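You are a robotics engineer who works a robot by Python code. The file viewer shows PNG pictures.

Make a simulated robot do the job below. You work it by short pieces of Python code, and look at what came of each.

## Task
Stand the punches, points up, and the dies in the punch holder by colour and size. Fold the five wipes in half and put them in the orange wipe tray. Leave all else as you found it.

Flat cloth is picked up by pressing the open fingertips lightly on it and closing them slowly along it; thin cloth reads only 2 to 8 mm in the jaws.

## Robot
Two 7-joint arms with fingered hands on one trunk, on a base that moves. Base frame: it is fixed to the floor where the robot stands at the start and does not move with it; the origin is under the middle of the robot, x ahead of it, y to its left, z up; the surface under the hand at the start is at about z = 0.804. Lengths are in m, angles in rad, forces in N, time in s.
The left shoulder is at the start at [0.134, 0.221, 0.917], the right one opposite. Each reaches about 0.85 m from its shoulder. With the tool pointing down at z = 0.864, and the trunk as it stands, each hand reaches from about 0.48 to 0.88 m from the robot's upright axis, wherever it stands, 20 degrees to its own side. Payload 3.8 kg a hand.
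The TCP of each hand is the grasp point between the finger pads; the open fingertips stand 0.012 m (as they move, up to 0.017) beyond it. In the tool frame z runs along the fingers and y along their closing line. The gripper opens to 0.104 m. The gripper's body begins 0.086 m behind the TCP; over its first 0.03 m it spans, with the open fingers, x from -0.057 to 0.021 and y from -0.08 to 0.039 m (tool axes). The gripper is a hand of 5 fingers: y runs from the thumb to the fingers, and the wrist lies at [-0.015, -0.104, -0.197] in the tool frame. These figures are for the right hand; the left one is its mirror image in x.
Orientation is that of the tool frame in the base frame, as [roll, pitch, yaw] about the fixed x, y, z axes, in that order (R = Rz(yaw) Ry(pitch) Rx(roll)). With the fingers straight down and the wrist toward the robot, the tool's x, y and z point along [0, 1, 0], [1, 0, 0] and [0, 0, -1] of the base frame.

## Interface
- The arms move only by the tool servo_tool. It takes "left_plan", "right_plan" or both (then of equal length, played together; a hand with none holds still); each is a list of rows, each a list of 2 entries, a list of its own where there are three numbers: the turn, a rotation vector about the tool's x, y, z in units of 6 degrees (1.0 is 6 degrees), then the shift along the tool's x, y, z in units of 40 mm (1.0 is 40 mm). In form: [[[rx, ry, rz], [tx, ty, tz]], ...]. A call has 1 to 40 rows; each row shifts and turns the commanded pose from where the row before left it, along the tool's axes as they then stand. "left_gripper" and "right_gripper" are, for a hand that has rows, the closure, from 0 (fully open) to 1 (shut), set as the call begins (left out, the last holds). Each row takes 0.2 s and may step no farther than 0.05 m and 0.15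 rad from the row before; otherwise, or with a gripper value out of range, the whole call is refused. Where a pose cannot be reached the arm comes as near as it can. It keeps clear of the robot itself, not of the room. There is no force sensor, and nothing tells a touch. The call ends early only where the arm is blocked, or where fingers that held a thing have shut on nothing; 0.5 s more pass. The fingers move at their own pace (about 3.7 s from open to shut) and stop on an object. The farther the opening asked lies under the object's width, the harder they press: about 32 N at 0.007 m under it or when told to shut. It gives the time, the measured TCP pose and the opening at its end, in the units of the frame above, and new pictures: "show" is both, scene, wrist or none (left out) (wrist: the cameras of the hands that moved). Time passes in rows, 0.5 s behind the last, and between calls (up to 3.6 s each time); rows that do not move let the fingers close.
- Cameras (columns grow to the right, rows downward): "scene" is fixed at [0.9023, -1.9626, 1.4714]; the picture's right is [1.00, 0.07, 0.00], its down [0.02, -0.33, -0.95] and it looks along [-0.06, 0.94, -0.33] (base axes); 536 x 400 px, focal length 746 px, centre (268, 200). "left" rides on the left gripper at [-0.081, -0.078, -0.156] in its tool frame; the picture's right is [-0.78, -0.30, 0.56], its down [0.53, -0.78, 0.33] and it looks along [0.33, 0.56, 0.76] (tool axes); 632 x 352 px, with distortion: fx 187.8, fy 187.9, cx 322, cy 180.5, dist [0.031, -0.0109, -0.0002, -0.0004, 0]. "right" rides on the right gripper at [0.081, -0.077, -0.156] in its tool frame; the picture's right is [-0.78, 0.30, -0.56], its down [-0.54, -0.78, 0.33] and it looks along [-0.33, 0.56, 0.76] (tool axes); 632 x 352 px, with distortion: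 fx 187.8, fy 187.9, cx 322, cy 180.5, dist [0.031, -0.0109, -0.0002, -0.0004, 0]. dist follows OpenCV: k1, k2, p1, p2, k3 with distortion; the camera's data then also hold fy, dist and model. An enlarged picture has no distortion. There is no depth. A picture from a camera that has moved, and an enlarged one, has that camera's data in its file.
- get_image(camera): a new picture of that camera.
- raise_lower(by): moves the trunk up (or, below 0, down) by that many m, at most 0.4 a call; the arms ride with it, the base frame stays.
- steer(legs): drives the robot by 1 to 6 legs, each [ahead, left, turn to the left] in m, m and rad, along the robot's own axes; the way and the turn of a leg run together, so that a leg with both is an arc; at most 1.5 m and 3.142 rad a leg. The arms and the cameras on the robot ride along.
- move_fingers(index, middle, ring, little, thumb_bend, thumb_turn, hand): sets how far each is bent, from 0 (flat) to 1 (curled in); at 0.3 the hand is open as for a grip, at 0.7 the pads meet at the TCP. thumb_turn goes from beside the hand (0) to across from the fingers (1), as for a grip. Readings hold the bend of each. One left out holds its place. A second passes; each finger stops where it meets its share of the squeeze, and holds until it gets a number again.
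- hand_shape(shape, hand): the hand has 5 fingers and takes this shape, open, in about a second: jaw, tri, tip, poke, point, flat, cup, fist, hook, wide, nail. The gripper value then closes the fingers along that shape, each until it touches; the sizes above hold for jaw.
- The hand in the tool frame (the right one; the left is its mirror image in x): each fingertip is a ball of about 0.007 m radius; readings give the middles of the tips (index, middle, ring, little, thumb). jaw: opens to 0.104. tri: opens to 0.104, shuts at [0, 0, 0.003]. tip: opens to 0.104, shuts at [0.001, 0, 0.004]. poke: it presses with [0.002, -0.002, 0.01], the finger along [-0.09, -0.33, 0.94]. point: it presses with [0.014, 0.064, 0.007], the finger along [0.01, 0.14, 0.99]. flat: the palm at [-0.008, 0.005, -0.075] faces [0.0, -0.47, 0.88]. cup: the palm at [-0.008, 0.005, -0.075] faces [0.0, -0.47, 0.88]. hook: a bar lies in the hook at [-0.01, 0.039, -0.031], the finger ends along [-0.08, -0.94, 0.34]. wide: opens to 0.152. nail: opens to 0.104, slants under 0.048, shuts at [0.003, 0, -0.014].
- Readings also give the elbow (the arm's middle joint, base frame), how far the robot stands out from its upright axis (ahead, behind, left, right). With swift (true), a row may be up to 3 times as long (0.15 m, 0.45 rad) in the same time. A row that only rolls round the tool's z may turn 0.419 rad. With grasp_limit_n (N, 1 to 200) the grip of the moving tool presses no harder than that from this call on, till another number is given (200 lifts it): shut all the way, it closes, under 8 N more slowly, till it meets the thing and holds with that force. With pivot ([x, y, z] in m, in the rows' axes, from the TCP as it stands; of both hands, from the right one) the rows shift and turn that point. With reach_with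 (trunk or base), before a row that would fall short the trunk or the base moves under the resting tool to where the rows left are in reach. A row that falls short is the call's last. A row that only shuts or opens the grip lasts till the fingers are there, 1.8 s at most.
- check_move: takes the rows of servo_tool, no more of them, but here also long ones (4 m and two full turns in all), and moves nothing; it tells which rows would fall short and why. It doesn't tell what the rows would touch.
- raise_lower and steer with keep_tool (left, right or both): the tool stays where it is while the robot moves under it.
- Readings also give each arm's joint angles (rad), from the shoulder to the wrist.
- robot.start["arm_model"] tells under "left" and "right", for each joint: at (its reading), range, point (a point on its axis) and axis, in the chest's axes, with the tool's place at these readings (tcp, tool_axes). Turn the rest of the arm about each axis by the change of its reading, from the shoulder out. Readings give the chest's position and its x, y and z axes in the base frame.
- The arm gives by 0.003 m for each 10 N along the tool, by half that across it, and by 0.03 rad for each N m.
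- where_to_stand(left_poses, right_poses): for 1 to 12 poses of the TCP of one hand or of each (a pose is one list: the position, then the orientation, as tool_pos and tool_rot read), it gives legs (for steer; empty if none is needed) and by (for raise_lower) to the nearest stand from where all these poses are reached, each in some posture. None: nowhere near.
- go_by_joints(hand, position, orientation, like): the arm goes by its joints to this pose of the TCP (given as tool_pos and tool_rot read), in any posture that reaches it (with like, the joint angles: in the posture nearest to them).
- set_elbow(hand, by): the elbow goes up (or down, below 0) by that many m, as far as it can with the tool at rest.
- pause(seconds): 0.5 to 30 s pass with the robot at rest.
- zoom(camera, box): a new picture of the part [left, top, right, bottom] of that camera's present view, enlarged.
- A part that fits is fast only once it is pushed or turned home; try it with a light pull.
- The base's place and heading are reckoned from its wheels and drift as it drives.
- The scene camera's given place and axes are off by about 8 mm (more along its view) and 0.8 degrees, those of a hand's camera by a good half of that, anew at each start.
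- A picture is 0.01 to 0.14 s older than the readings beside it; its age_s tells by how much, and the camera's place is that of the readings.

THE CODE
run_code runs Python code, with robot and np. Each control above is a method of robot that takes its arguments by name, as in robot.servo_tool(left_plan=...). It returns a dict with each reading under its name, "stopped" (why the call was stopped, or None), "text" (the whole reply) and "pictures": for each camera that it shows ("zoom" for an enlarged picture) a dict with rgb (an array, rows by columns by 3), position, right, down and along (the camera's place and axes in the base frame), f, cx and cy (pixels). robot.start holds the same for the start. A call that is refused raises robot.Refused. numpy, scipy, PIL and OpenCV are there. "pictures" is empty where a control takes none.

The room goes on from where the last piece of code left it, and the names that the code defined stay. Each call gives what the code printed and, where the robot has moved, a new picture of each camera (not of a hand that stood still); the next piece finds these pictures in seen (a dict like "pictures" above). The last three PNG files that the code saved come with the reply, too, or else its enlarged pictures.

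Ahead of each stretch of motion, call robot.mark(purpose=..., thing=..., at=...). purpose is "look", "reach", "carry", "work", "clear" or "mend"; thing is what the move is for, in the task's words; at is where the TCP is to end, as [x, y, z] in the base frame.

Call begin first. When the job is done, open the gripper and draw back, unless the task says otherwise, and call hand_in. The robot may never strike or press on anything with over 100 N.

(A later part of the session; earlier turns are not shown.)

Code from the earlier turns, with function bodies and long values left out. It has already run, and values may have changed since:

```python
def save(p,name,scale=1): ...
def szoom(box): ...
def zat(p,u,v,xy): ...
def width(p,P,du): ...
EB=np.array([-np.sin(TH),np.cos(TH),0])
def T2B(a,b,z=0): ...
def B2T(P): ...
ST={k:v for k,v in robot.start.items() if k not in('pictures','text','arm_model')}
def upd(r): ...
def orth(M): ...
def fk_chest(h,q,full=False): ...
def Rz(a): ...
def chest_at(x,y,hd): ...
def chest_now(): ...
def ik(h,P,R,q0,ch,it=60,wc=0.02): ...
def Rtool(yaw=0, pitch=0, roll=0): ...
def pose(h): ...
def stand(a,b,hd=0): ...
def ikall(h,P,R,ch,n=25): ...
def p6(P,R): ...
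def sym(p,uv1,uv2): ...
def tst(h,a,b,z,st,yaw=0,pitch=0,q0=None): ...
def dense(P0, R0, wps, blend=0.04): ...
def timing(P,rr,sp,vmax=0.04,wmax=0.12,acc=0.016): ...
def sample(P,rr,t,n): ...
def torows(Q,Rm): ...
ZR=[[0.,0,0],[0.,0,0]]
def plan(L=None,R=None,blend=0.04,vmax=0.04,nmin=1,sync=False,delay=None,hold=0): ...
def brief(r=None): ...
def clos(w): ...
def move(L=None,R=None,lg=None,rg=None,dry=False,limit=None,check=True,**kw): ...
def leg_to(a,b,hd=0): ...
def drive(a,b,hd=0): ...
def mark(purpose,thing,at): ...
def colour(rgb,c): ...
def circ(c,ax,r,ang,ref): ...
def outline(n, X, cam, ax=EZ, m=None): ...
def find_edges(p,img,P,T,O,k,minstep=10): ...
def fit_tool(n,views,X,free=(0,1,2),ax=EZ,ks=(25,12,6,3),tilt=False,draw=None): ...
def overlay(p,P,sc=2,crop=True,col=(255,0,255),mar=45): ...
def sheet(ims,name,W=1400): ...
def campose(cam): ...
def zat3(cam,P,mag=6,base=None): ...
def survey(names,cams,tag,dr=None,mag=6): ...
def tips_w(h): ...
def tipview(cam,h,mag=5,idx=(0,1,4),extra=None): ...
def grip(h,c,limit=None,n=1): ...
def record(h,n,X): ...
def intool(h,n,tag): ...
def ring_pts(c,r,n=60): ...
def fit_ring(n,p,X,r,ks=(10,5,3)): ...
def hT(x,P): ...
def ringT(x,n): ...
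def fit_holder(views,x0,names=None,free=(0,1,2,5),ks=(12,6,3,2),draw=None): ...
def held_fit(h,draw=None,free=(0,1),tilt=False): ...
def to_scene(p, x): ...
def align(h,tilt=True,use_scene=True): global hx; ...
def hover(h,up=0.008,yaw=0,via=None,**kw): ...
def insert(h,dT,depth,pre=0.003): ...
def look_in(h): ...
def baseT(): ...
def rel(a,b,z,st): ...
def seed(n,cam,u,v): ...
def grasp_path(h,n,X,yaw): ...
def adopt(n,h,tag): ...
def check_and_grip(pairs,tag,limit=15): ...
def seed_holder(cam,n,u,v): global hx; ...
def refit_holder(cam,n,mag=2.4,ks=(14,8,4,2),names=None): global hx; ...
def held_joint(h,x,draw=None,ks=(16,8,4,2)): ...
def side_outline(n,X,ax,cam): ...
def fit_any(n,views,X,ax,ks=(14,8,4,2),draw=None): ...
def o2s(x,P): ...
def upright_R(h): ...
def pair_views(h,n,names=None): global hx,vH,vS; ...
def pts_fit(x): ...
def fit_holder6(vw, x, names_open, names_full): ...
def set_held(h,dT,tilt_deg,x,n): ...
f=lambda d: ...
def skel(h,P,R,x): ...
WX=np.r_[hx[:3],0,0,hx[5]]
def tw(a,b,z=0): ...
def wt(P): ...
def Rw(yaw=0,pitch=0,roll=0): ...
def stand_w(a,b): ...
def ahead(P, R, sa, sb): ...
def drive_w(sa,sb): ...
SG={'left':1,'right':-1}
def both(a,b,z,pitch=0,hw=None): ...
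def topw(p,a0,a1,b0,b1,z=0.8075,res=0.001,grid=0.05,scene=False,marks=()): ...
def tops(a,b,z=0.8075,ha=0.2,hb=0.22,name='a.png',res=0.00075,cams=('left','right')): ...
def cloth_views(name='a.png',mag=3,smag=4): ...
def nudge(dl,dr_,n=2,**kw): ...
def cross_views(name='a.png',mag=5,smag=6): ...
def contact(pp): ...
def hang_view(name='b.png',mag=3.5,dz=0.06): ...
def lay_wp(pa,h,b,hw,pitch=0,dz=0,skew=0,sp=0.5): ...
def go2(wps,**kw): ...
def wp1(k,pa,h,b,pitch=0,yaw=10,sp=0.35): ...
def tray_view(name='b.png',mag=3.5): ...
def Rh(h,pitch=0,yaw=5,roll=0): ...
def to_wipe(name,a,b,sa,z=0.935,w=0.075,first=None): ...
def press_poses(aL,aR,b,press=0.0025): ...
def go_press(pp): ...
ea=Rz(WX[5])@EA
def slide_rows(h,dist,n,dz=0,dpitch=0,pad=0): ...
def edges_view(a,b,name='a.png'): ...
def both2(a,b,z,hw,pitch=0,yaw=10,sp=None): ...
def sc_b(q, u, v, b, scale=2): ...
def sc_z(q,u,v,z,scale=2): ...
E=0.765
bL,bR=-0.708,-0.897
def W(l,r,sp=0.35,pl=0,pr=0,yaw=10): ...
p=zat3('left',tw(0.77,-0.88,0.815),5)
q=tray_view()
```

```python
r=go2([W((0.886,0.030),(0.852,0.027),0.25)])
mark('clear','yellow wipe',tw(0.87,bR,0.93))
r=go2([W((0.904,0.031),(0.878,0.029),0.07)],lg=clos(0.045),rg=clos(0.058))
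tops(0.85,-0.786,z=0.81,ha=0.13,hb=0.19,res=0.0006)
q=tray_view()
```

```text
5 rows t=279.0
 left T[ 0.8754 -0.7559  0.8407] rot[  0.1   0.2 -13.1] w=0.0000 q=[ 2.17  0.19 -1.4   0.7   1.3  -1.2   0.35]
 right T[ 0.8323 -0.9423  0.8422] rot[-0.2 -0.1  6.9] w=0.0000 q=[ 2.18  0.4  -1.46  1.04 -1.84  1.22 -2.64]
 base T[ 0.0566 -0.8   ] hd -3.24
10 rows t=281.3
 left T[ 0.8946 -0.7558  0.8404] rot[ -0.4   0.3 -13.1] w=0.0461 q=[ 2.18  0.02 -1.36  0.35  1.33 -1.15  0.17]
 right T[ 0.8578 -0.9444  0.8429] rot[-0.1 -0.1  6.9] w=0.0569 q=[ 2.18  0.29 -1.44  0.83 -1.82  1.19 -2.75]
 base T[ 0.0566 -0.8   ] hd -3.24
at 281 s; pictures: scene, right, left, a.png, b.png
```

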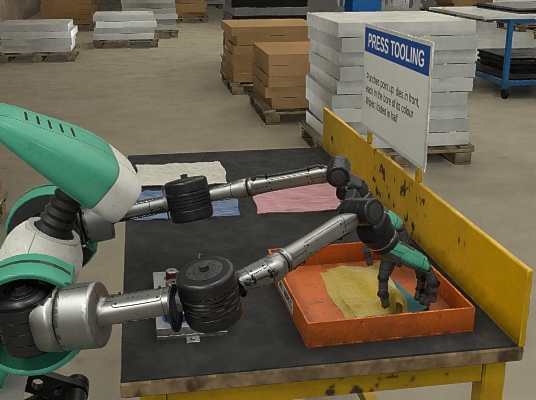

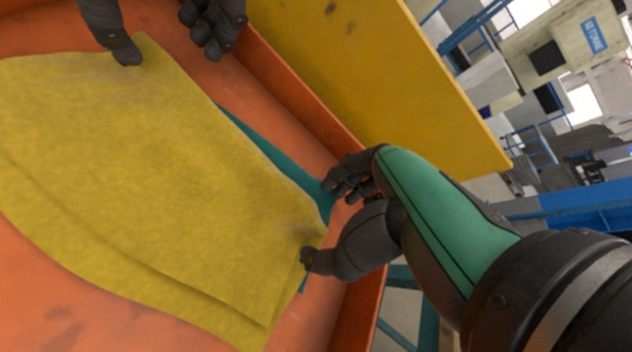

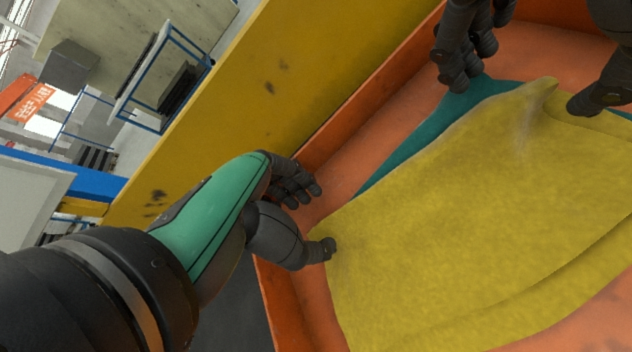

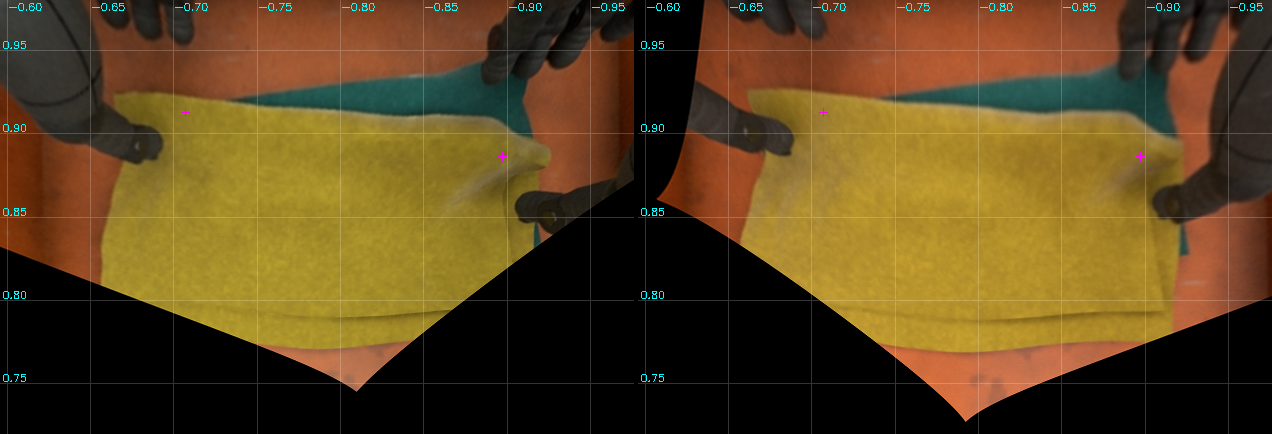

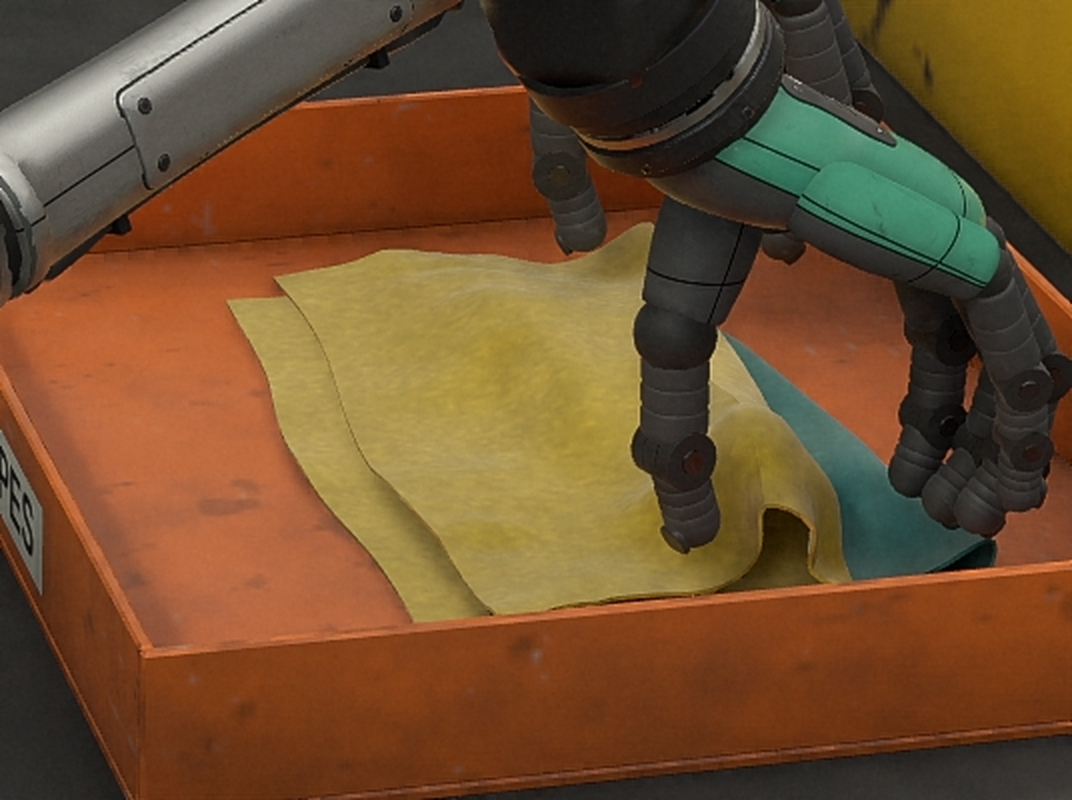

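```python
import linecache
print([sc_b(q,u,v,-0.915) for u,v in[(765,510),(810,520),(815,580),(730,588)]])
ks=[k for k in linecache.cache if not k.startswith('/') ]
print(len(ks),ks[-5:])
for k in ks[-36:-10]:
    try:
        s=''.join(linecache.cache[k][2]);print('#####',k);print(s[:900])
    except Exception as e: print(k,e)
```

```text
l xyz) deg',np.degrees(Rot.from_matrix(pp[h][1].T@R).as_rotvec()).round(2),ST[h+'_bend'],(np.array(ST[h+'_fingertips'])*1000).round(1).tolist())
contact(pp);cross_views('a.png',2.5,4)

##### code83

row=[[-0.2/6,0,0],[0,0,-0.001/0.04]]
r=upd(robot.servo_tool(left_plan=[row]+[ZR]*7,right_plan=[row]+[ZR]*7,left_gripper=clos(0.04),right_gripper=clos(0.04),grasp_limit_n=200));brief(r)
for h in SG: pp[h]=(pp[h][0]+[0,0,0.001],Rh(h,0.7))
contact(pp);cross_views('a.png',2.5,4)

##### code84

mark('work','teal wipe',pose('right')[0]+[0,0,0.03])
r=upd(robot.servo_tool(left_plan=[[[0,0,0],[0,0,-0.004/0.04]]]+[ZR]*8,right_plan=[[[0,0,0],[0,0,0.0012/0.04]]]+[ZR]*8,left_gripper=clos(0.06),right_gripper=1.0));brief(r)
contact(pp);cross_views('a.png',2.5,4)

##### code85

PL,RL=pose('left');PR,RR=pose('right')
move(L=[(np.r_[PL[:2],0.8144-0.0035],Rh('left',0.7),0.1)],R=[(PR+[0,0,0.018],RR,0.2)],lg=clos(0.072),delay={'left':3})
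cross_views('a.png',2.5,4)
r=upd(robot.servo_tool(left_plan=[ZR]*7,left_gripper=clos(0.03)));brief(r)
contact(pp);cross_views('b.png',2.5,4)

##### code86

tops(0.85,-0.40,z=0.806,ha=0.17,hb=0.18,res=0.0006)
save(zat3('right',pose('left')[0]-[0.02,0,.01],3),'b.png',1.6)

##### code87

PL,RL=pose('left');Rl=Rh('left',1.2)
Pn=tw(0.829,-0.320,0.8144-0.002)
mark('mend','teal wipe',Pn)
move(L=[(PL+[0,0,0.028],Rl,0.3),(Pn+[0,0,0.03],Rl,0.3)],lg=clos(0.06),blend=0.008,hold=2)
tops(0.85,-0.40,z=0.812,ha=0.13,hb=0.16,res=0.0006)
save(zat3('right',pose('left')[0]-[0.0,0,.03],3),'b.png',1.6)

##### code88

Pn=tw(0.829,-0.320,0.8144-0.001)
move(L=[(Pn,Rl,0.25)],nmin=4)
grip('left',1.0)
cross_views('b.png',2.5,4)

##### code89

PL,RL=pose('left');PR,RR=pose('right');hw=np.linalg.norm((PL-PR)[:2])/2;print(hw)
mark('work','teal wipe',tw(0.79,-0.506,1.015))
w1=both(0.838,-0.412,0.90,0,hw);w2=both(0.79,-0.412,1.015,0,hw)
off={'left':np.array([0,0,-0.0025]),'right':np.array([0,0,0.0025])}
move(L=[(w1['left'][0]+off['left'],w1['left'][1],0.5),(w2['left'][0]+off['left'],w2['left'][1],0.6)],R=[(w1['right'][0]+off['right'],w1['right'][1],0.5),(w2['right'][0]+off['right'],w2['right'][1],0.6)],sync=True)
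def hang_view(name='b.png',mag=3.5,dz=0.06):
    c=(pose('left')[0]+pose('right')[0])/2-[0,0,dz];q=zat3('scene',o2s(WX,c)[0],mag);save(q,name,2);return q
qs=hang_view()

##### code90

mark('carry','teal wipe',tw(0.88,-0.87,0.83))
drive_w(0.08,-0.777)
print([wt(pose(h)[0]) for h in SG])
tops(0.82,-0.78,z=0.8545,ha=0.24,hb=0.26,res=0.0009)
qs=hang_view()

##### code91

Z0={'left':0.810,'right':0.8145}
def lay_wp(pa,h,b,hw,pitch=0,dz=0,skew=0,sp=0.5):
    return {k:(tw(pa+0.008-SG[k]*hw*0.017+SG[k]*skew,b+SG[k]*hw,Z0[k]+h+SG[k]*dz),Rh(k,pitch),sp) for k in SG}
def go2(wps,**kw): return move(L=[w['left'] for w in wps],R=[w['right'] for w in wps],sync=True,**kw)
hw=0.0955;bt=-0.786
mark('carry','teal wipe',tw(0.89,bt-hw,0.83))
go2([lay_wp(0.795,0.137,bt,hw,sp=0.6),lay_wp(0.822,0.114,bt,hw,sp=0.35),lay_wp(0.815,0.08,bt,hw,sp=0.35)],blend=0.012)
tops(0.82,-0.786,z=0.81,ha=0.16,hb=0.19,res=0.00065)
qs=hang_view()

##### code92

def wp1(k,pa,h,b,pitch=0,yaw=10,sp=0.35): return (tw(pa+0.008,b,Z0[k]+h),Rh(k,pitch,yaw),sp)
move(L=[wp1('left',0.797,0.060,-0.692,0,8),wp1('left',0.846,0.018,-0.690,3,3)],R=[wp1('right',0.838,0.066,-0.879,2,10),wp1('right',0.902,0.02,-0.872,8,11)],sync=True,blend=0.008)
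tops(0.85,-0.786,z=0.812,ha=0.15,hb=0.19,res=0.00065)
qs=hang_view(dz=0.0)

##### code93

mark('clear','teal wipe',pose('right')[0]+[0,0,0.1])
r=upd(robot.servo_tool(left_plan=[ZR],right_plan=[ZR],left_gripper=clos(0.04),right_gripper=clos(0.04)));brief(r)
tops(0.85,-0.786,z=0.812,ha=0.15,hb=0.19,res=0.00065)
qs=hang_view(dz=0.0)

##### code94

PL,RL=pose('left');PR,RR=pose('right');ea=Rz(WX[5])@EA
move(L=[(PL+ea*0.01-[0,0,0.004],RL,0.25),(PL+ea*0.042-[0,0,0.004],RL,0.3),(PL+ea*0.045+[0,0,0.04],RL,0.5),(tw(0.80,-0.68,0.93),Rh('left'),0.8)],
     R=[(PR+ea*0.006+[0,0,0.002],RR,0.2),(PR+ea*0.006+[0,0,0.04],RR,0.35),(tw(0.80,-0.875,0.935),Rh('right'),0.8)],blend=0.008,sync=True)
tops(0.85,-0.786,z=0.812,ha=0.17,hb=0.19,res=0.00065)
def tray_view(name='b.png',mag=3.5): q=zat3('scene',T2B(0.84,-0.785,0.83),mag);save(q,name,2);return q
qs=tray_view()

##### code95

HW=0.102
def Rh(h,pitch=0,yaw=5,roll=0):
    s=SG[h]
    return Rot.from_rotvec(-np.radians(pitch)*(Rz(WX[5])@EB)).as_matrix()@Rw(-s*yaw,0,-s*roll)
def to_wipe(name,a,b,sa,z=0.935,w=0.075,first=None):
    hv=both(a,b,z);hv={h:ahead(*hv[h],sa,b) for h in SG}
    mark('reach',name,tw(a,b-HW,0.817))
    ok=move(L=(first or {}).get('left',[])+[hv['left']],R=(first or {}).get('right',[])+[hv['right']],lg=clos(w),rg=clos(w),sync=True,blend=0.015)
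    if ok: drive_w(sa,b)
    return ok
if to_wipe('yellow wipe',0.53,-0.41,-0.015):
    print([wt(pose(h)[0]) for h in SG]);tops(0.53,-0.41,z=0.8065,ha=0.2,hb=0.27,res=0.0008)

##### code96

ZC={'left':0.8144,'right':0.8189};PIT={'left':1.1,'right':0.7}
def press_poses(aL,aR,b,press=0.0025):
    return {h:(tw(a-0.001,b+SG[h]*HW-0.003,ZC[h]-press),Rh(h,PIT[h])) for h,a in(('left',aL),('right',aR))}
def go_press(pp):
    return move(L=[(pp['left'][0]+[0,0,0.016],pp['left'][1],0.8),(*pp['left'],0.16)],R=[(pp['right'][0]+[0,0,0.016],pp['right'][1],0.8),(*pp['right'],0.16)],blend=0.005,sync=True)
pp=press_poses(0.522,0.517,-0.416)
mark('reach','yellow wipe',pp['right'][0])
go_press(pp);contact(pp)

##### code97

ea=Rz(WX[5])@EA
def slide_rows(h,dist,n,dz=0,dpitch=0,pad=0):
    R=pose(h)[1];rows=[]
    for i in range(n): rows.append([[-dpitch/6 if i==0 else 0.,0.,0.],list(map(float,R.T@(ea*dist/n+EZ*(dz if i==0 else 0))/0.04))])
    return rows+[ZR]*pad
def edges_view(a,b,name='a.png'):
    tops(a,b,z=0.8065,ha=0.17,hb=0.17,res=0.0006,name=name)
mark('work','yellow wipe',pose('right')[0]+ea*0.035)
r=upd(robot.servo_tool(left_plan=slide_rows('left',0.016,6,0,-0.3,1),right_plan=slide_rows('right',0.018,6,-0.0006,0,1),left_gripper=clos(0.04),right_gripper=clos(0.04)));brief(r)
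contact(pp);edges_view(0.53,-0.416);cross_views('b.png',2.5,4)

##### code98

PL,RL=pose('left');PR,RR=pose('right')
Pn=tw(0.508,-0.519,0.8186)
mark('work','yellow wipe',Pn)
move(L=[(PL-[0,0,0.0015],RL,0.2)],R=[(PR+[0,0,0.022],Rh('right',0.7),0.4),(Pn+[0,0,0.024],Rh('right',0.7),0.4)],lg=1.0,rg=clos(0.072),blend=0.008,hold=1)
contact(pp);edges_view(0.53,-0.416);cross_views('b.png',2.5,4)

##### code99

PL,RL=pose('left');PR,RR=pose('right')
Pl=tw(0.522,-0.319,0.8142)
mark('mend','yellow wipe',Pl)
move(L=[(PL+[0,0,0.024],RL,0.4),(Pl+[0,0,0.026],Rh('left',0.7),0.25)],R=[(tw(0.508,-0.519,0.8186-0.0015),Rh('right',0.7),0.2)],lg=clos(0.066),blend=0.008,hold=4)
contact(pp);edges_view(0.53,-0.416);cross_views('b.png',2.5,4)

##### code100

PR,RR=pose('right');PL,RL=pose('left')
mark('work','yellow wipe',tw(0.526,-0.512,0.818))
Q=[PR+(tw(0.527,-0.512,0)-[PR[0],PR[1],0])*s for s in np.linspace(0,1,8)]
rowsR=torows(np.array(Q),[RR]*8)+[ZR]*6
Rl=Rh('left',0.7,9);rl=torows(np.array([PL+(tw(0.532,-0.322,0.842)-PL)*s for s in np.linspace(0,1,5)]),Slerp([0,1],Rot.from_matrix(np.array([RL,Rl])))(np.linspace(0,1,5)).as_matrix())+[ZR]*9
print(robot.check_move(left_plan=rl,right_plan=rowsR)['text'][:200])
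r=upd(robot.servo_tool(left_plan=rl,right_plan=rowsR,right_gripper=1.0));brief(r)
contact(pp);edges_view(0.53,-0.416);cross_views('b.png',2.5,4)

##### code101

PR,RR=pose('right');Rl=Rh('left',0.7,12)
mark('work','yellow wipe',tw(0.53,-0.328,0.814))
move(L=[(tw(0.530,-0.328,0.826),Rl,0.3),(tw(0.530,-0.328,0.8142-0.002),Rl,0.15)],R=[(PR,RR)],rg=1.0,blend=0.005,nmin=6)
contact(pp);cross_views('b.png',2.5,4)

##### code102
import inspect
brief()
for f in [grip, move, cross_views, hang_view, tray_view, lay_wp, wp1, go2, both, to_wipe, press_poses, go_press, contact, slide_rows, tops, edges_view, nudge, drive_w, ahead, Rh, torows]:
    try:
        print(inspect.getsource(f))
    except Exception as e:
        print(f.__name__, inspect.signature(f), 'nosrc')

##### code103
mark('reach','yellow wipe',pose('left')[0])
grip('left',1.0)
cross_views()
at 281 s; pictures: none, as the robot has not moved
```

```python
for h in SG: print(h,ST[h+'_opening'] if h+'_opening' in ST else '',ST[h+'_fingertips'],ST[h+'_bend'])
print([sc_b(q,u,v,-0.915) for u,v in[(765,510),(810,520),(815,580),(730,588)]])
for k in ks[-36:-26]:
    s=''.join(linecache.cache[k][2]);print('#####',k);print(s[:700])
```

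```text
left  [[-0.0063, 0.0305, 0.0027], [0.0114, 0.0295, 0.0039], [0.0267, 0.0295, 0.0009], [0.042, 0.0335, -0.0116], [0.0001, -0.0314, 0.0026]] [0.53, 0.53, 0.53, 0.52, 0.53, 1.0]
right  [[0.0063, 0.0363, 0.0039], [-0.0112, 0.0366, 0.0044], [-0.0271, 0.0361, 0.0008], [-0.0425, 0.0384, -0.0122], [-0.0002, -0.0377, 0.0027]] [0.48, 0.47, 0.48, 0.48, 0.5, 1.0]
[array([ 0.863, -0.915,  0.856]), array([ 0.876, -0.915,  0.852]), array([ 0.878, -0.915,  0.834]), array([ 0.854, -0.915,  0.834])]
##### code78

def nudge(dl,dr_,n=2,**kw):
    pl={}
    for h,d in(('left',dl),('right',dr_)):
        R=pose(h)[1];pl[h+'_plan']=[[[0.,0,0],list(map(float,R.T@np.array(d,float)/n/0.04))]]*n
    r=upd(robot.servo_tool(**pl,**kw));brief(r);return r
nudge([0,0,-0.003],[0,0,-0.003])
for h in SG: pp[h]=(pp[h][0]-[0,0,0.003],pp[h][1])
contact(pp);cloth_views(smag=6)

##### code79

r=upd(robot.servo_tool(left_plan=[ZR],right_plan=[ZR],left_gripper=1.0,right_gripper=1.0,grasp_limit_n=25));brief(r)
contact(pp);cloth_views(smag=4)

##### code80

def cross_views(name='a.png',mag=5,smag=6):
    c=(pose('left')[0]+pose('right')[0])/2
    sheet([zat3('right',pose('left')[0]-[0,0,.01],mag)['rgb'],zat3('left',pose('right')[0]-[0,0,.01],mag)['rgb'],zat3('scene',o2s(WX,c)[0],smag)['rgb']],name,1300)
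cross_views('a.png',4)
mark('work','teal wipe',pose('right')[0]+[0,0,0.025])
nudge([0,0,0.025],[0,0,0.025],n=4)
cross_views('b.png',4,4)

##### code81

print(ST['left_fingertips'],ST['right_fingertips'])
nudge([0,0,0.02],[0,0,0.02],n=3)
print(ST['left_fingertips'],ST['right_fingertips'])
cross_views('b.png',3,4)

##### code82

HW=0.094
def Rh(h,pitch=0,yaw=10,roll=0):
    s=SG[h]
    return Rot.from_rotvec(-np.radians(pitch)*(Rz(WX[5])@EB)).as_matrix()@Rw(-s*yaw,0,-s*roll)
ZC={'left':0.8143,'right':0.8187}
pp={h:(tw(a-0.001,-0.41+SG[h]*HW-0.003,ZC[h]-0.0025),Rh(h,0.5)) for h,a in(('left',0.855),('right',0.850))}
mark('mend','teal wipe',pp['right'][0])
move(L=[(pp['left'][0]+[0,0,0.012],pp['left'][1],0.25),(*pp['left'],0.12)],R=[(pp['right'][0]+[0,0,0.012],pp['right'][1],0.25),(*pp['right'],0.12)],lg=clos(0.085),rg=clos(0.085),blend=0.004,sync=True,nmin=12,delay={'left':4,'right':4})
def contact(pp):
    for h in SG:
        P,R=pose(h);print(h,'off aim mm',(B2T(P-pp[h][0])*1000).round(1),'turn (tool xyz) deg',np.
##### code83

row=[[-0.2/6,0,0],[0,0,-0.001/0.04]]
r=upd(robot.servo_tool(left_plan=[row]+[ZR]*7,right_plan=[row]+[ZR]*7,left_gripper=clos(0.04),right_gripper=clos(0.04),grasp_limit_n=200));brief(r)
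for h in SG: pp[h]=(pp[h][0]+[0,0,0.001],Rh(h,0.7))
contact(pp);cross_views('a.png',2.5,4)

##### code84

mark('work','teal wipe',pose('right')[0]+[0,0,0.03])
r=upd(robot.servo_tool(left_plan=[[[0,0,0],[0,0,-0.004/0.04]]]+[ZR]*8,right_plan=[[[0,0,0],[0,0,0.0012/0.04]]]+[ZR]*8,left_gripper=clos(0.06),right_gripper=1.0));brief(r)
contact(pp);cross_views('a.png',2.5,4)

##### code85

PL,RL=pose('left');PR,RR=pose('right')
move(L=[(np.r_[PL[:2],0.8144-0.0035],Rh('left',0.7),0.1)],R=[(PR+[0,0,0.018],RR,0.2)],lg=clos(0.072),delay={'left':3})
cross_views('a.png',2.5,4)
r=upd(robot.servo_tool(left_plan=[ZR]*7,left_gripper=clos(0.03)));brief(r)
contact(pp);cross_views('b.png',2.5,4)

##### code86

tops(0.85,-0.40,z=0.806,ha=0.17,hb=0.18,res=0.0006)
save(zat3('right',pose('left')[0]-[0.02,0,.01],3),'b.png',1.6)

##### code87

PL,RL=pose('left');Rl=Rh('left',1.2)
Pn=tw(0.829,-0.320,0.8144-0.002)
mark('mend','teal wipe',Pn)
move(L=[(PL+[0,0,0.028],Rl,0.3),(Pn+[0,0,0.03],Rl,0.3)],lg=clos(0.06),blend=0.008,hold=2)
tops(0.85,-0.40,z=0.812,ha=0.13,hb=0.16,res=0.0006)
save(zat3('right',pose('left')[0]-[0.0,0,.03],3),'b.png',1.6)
at 281 s; pictures: none, as the robot has not moved
```

```python
PL,RL=pose('left');PR,RR=pose('right')
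mark('clear','yellow wipe',tw(0.86,-0.88,0.935))
hv=both(0.845,-0.11,0.935);hv={h:ahead(*hv[h],0.075,-0.11) for h in SG}
Lw=[(PL+[0,0,0.03]-ea*0.004,RL,0.3),(*hv['left'],0.45)]
Rw_=[(tw(0.929,-0.894,0.849),Rh('right',11,10),0.3),(tw(0.932,-0.894,0.885),Rh('right',13,10),0.5),(*hv['right'],0.8)]
r=move(L=Lw,R=Rw_,blend=0.008,sync=True)
if r:
    tops(0.85,-0.786,z=0.815,ha=0.16,hb=0.19,res=0.0006);q=tray_view()
```

```text
12 rows t=284.2
 left T[ 0.831  -0.7419  0.9344] rot[-0.1 -0.3 -7.9] w=0.0461 q=[ 2.36  0.31 -1.44  0.92  1.35 -1.38  0.54]
 right T[ 0.8199 -0.9457  0.9347] rot[-0.   0.2  2. ] w=0.0569 q=[ 2.35  0.33 -1.42  0.92 -1.8   1.39 -2.63]
 base T[ 0.0566 -0.8   ] hd -3.24
at 284 s; pictures: scene, right, left, a.png, b.png
```

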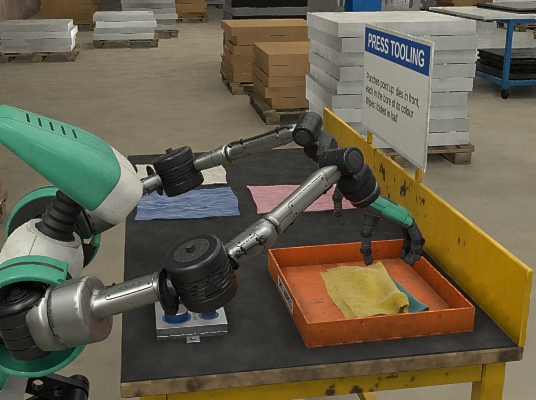

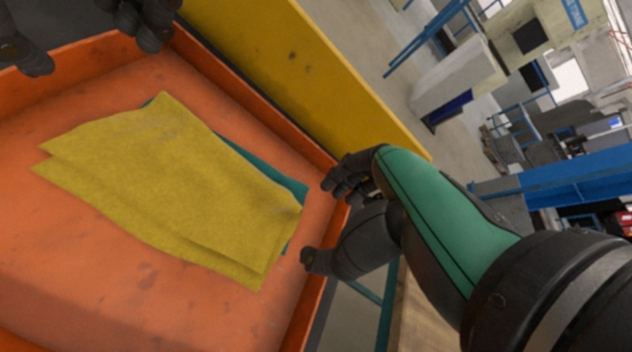

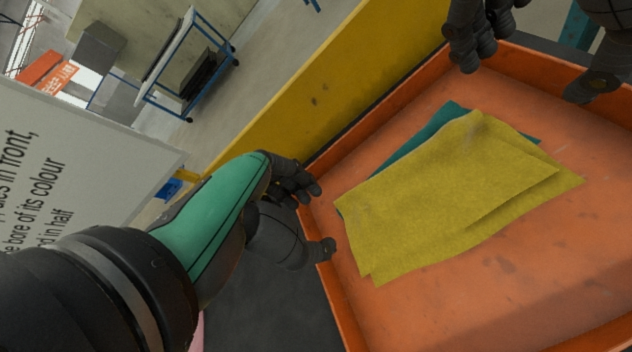

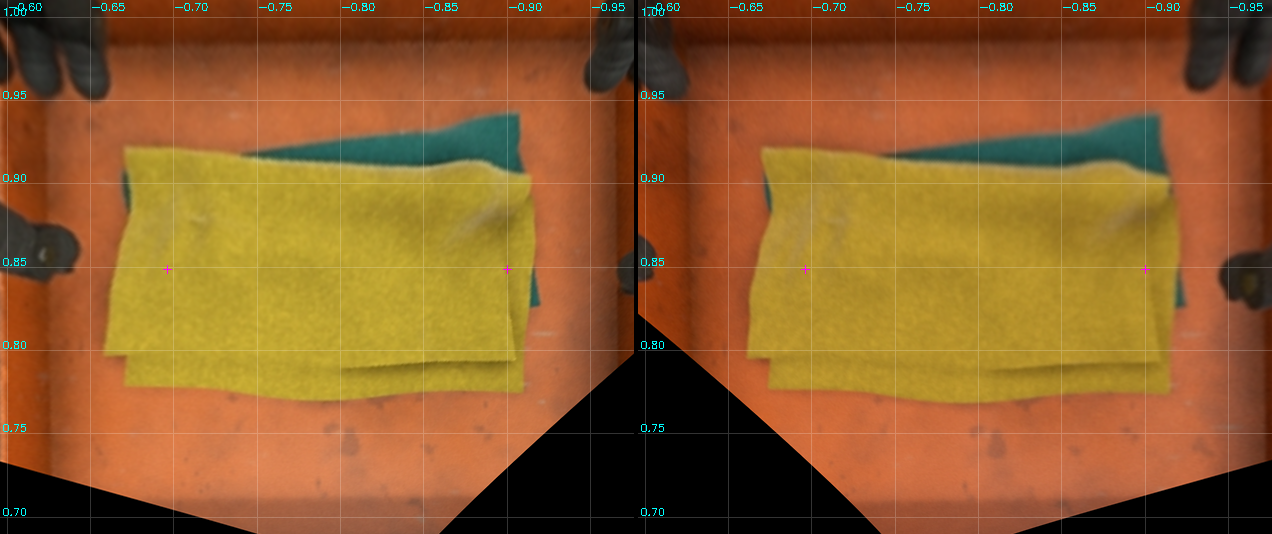

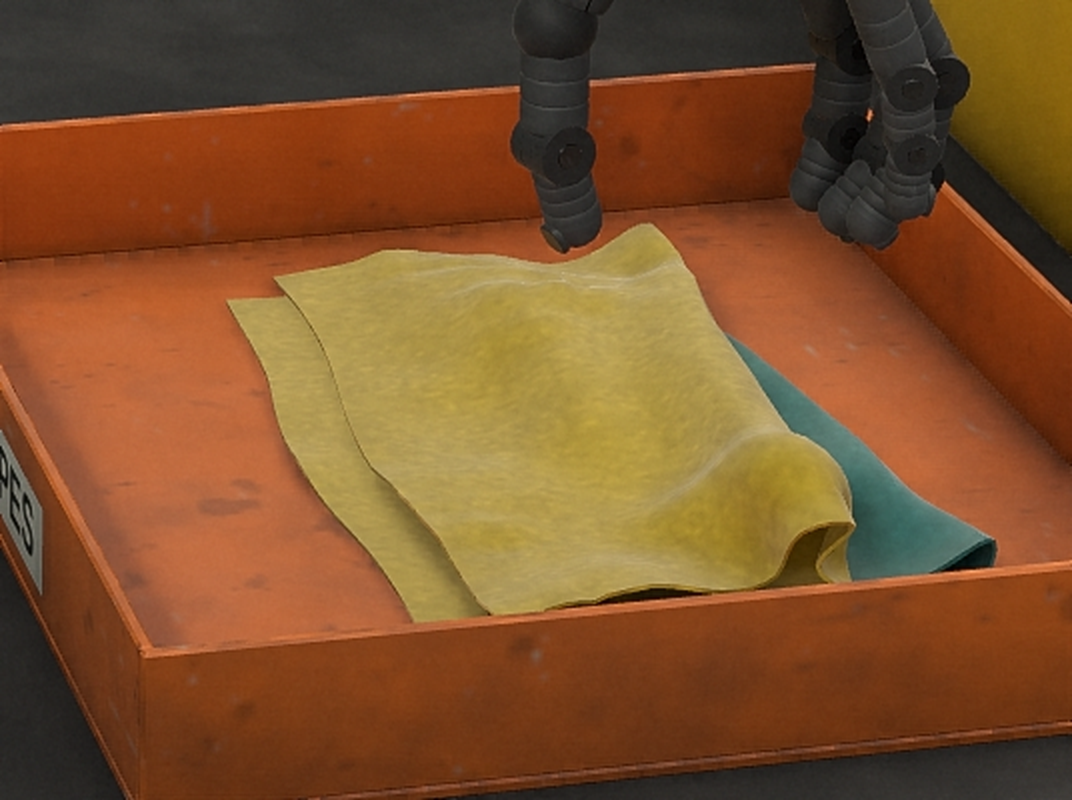

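```python
mark('reach','pink wipe',tw(0.852,-0.212,0.817))
drive_w(0.075,-0.11)
print([wt(pose(h)[0]) for h in SG]);tops(0.85,-0.11,z=0.8065,ha=0.19,hb=0.19,res=0.0006)
sheet([topw(campose('scene'),0.66,1.04,-0.30,0.08,0.8065,0.0008,scene=True)],'b.png')
```

```text
t=288.2
 left T[ 0.8646 -0.0491  0.9346] rot[ 0.1 -0.2 -8.4] w=0.0461 q=[ 2.36  0.31 -1.44  0.92  1.35 -1.38  0.53]
 right T[ 0.8523 -0.2521  0.9346] rot[-0.   0.2  1.8] w=0.0569 q=[ 2.35  0.33 -1.42  0.92 -1.8   1.39 -2.64]
 base T[ 0.0902 -0.0962] hd -3.41
[array([ 0.8446, -0.003 ,  0.9346]), array([ 0.8432, -0.2064,  0.9346])]
at 288 s; pictures: scene, right, left, a.png, b.png
```

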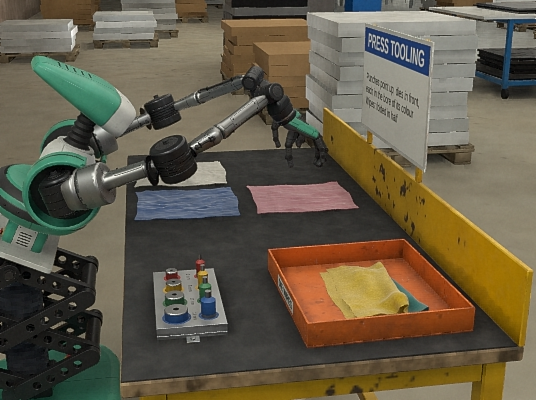

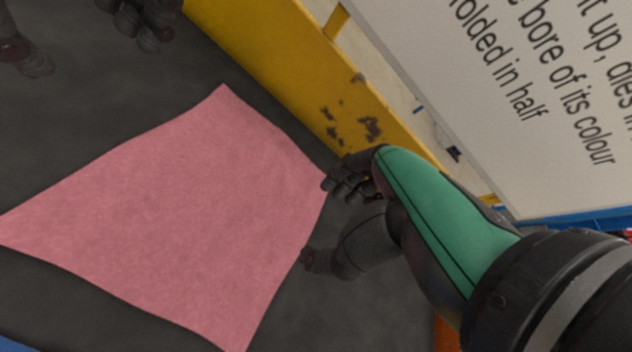

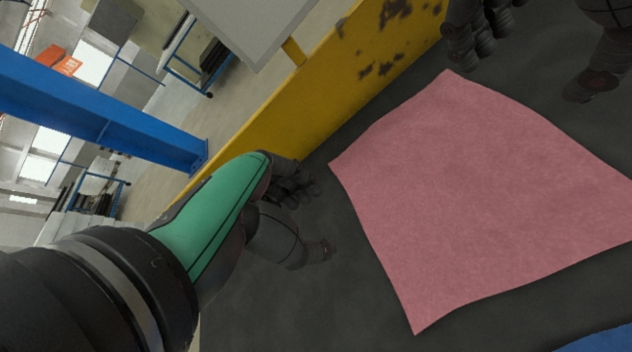

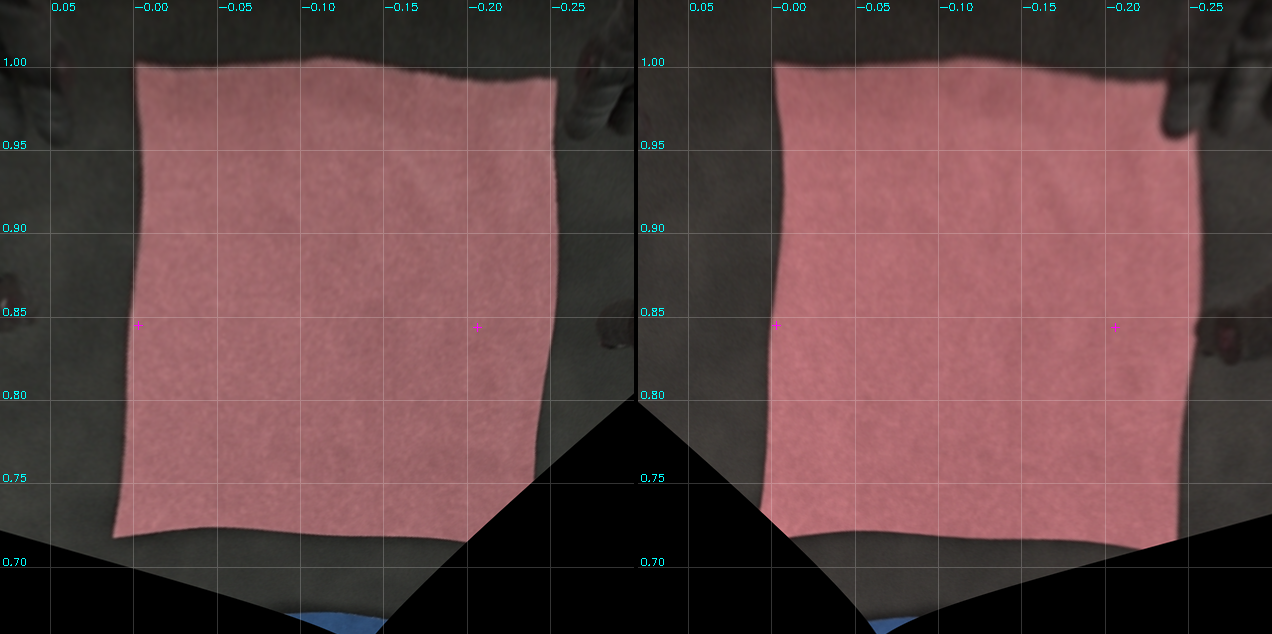

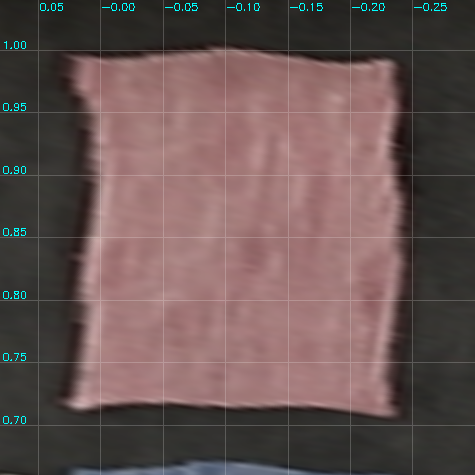

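```python
PIT={'left':1.2,'right':1.2}
pp=press_poses(0.861,0.854,-0.121,0.0022)
mark('reach','pink wipe',pp['right'][0])
def go_press(pp,w=0.08):
    return move(L=[(pp['left'][0]+[0,0,0.016],pp['left'][1],0.5),(*pp['left'],0.14)],R=[(pp['right'][0]+[0,0,0.016],pp['right'][1],0.5),(*pp['right'],0.14)],blend=0.005,sync=True,lg=clos(w),rg=clos(w))
r=go_press(pp);contact(pp);cross_views('b.png',3,4);edges_view(0.86,-0.125)
```

```text
10 rows t=290.6
 left T[ 0.8788 -0.0679  0.8141] rot[-0.2 -1.1 -8. ] w=0.0778 q=[ 2.18  0.35 -1.52  1.06  1.24 -1.19  0.69]
 right T[ 0.8604 -0.2713  0.8191] rot[ 0.  -1.3  1.6] w=0.0778 q=[ 2.16  0.49 -1.48  1.16 -1.9   1.2  -2.51]
 base T[ 0.0901 -0.096 ] hd -3.41
left off aim mm [-0.2  1.   1.9] turn (tool xyz) deg [ 0.07 -0.22 -0.05] [0.39, 0.39, 0.39, 0.4, 0.4, 0.99] [[-5.8, 47.0, 4.0], [10.6, 46.6, 4.0], [27.0, 47.0, -0.1], [41.9, 47.1, -13.7], [-0.1, -47.9, 3.5]]
right off aim mm [-0.6  0.9  2.4] turn (tool xyz) deg [-0.1   0.1   0.27] [0.4, 0.39, 0.39, 0.41, 0.41, 0.99] [[6.8, 46.5, 3.7], [-10.7, 46.9, 4.3], [-26.7, 48.1, 0.8], [-41.5, 47.9, -14.0], [-0.3, -46.7, 2.7]]
at 291 s; pictures: scene, right, left, b.png, a.png
```

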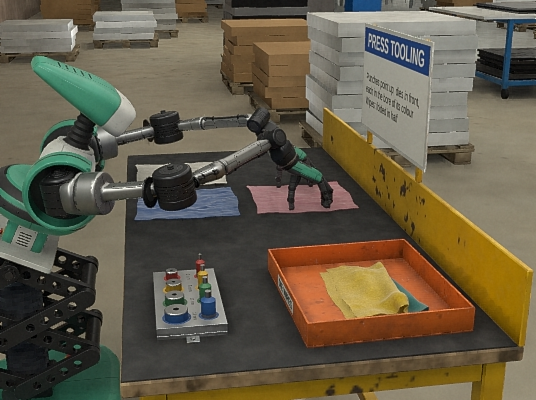

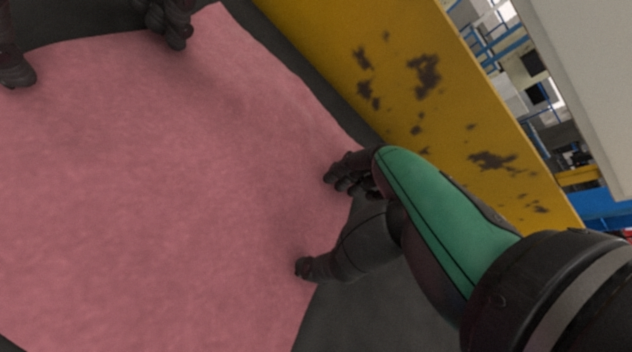

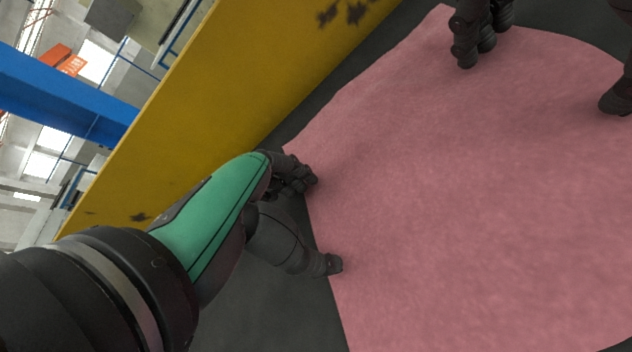

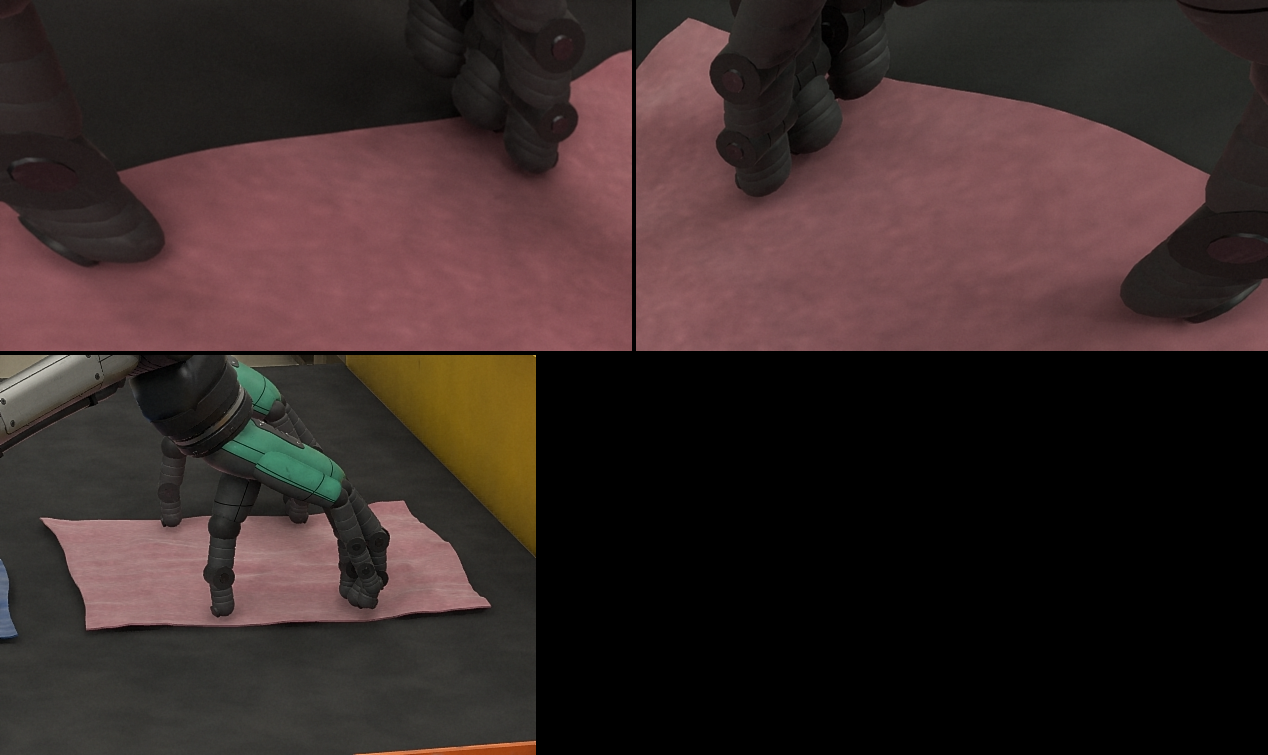

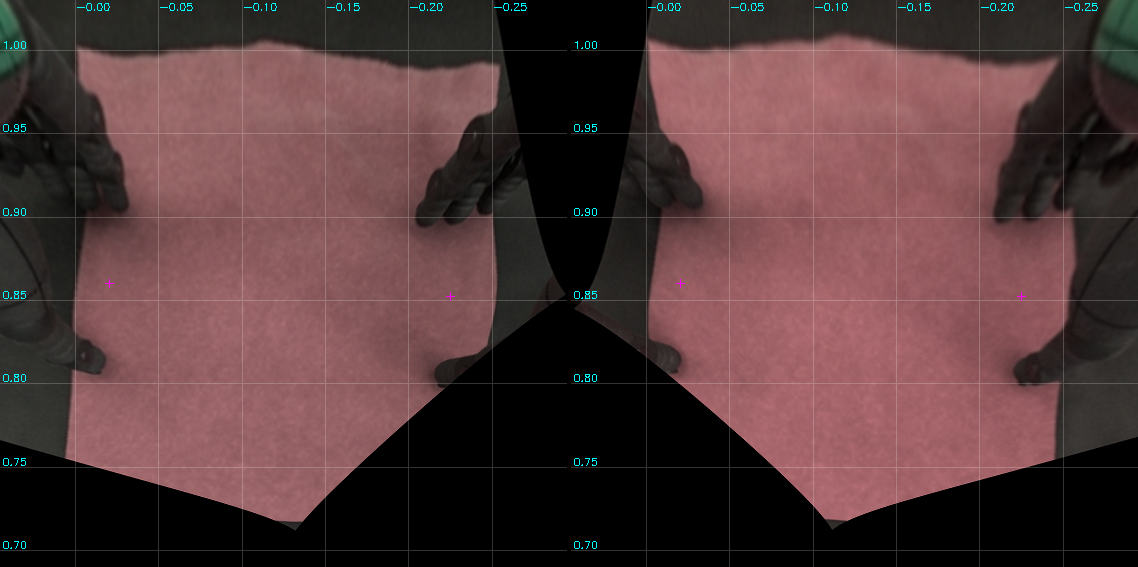

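```python
eb=Rz(WX[5])@EB
def vrows(h,d,n,pad=0):
    R=pose(h)[1];return [[[0.,0.,0.],list(map(float,R.T@np.array(d)/n/0.04))]]*n+[ZR]*pad
mark('work','pink wipe',pose('right')[0]+ea*0.025)
dv=ea*0.025-eb*0.002
r=upd(robot.servo_tool(left_plan=vrows('left',dv,5),right_plan=vrows('right',dv,5)));brief(r)
for h in SG: pp[h]=(pp[h][0]+dv,pp[h][1])
contact(pp);cross_views('b.png',2.5,4);edges_view(0.86,-0.125)
```

```text
t=292.2
 left T[ 0.9016 -0.072   0.8145] rot[-0.1 -1.1 -8. ] w=0.0767 q=[ 2.17  0.24 -1.5   0.86  1.25 -1.16  0.59]
 right T[ 0.8837 -0.2747  0.8201] rot[-0.1 -1.2  1.6] w=0.0770 q=[ 2.16  0.4  -1.48  0.98 -1.88  1.17 -2.61]
 base T[ 0.0901 -0.096 ] hd -3.41
left off aim mm [-2.2  0.3  2.3] turn (tool xyz) deg [ 0.07 -0.1  -0.05] [0.39, 0.39, 0.39, 0.4, 0.41, 0.99] [[-5.8, 47.0, 4.0], [10.6, 46.6, 4.0], [27.0, 47.0, -0.1], [41.9, 47.1, -13.7], [-0.1, -47.9, 3.5]]
right off aim mm [-2.1  0.9  3.4] turn (tool xyz) deg [ 0.02 -0.02  0.27] [0.43, 0.41, 0.41, 0.43, 0.41, 0.99] [[6.0, 42.4, 5.1], [-11.2, 43.7, 2.8], [-26.9, 45.1, 0.7], [-41.6, 46.2, -13.2], [-0.4, -40.2, 4.5]]
at 292 s; pictures: scene, right, left, b.png, a.png
```

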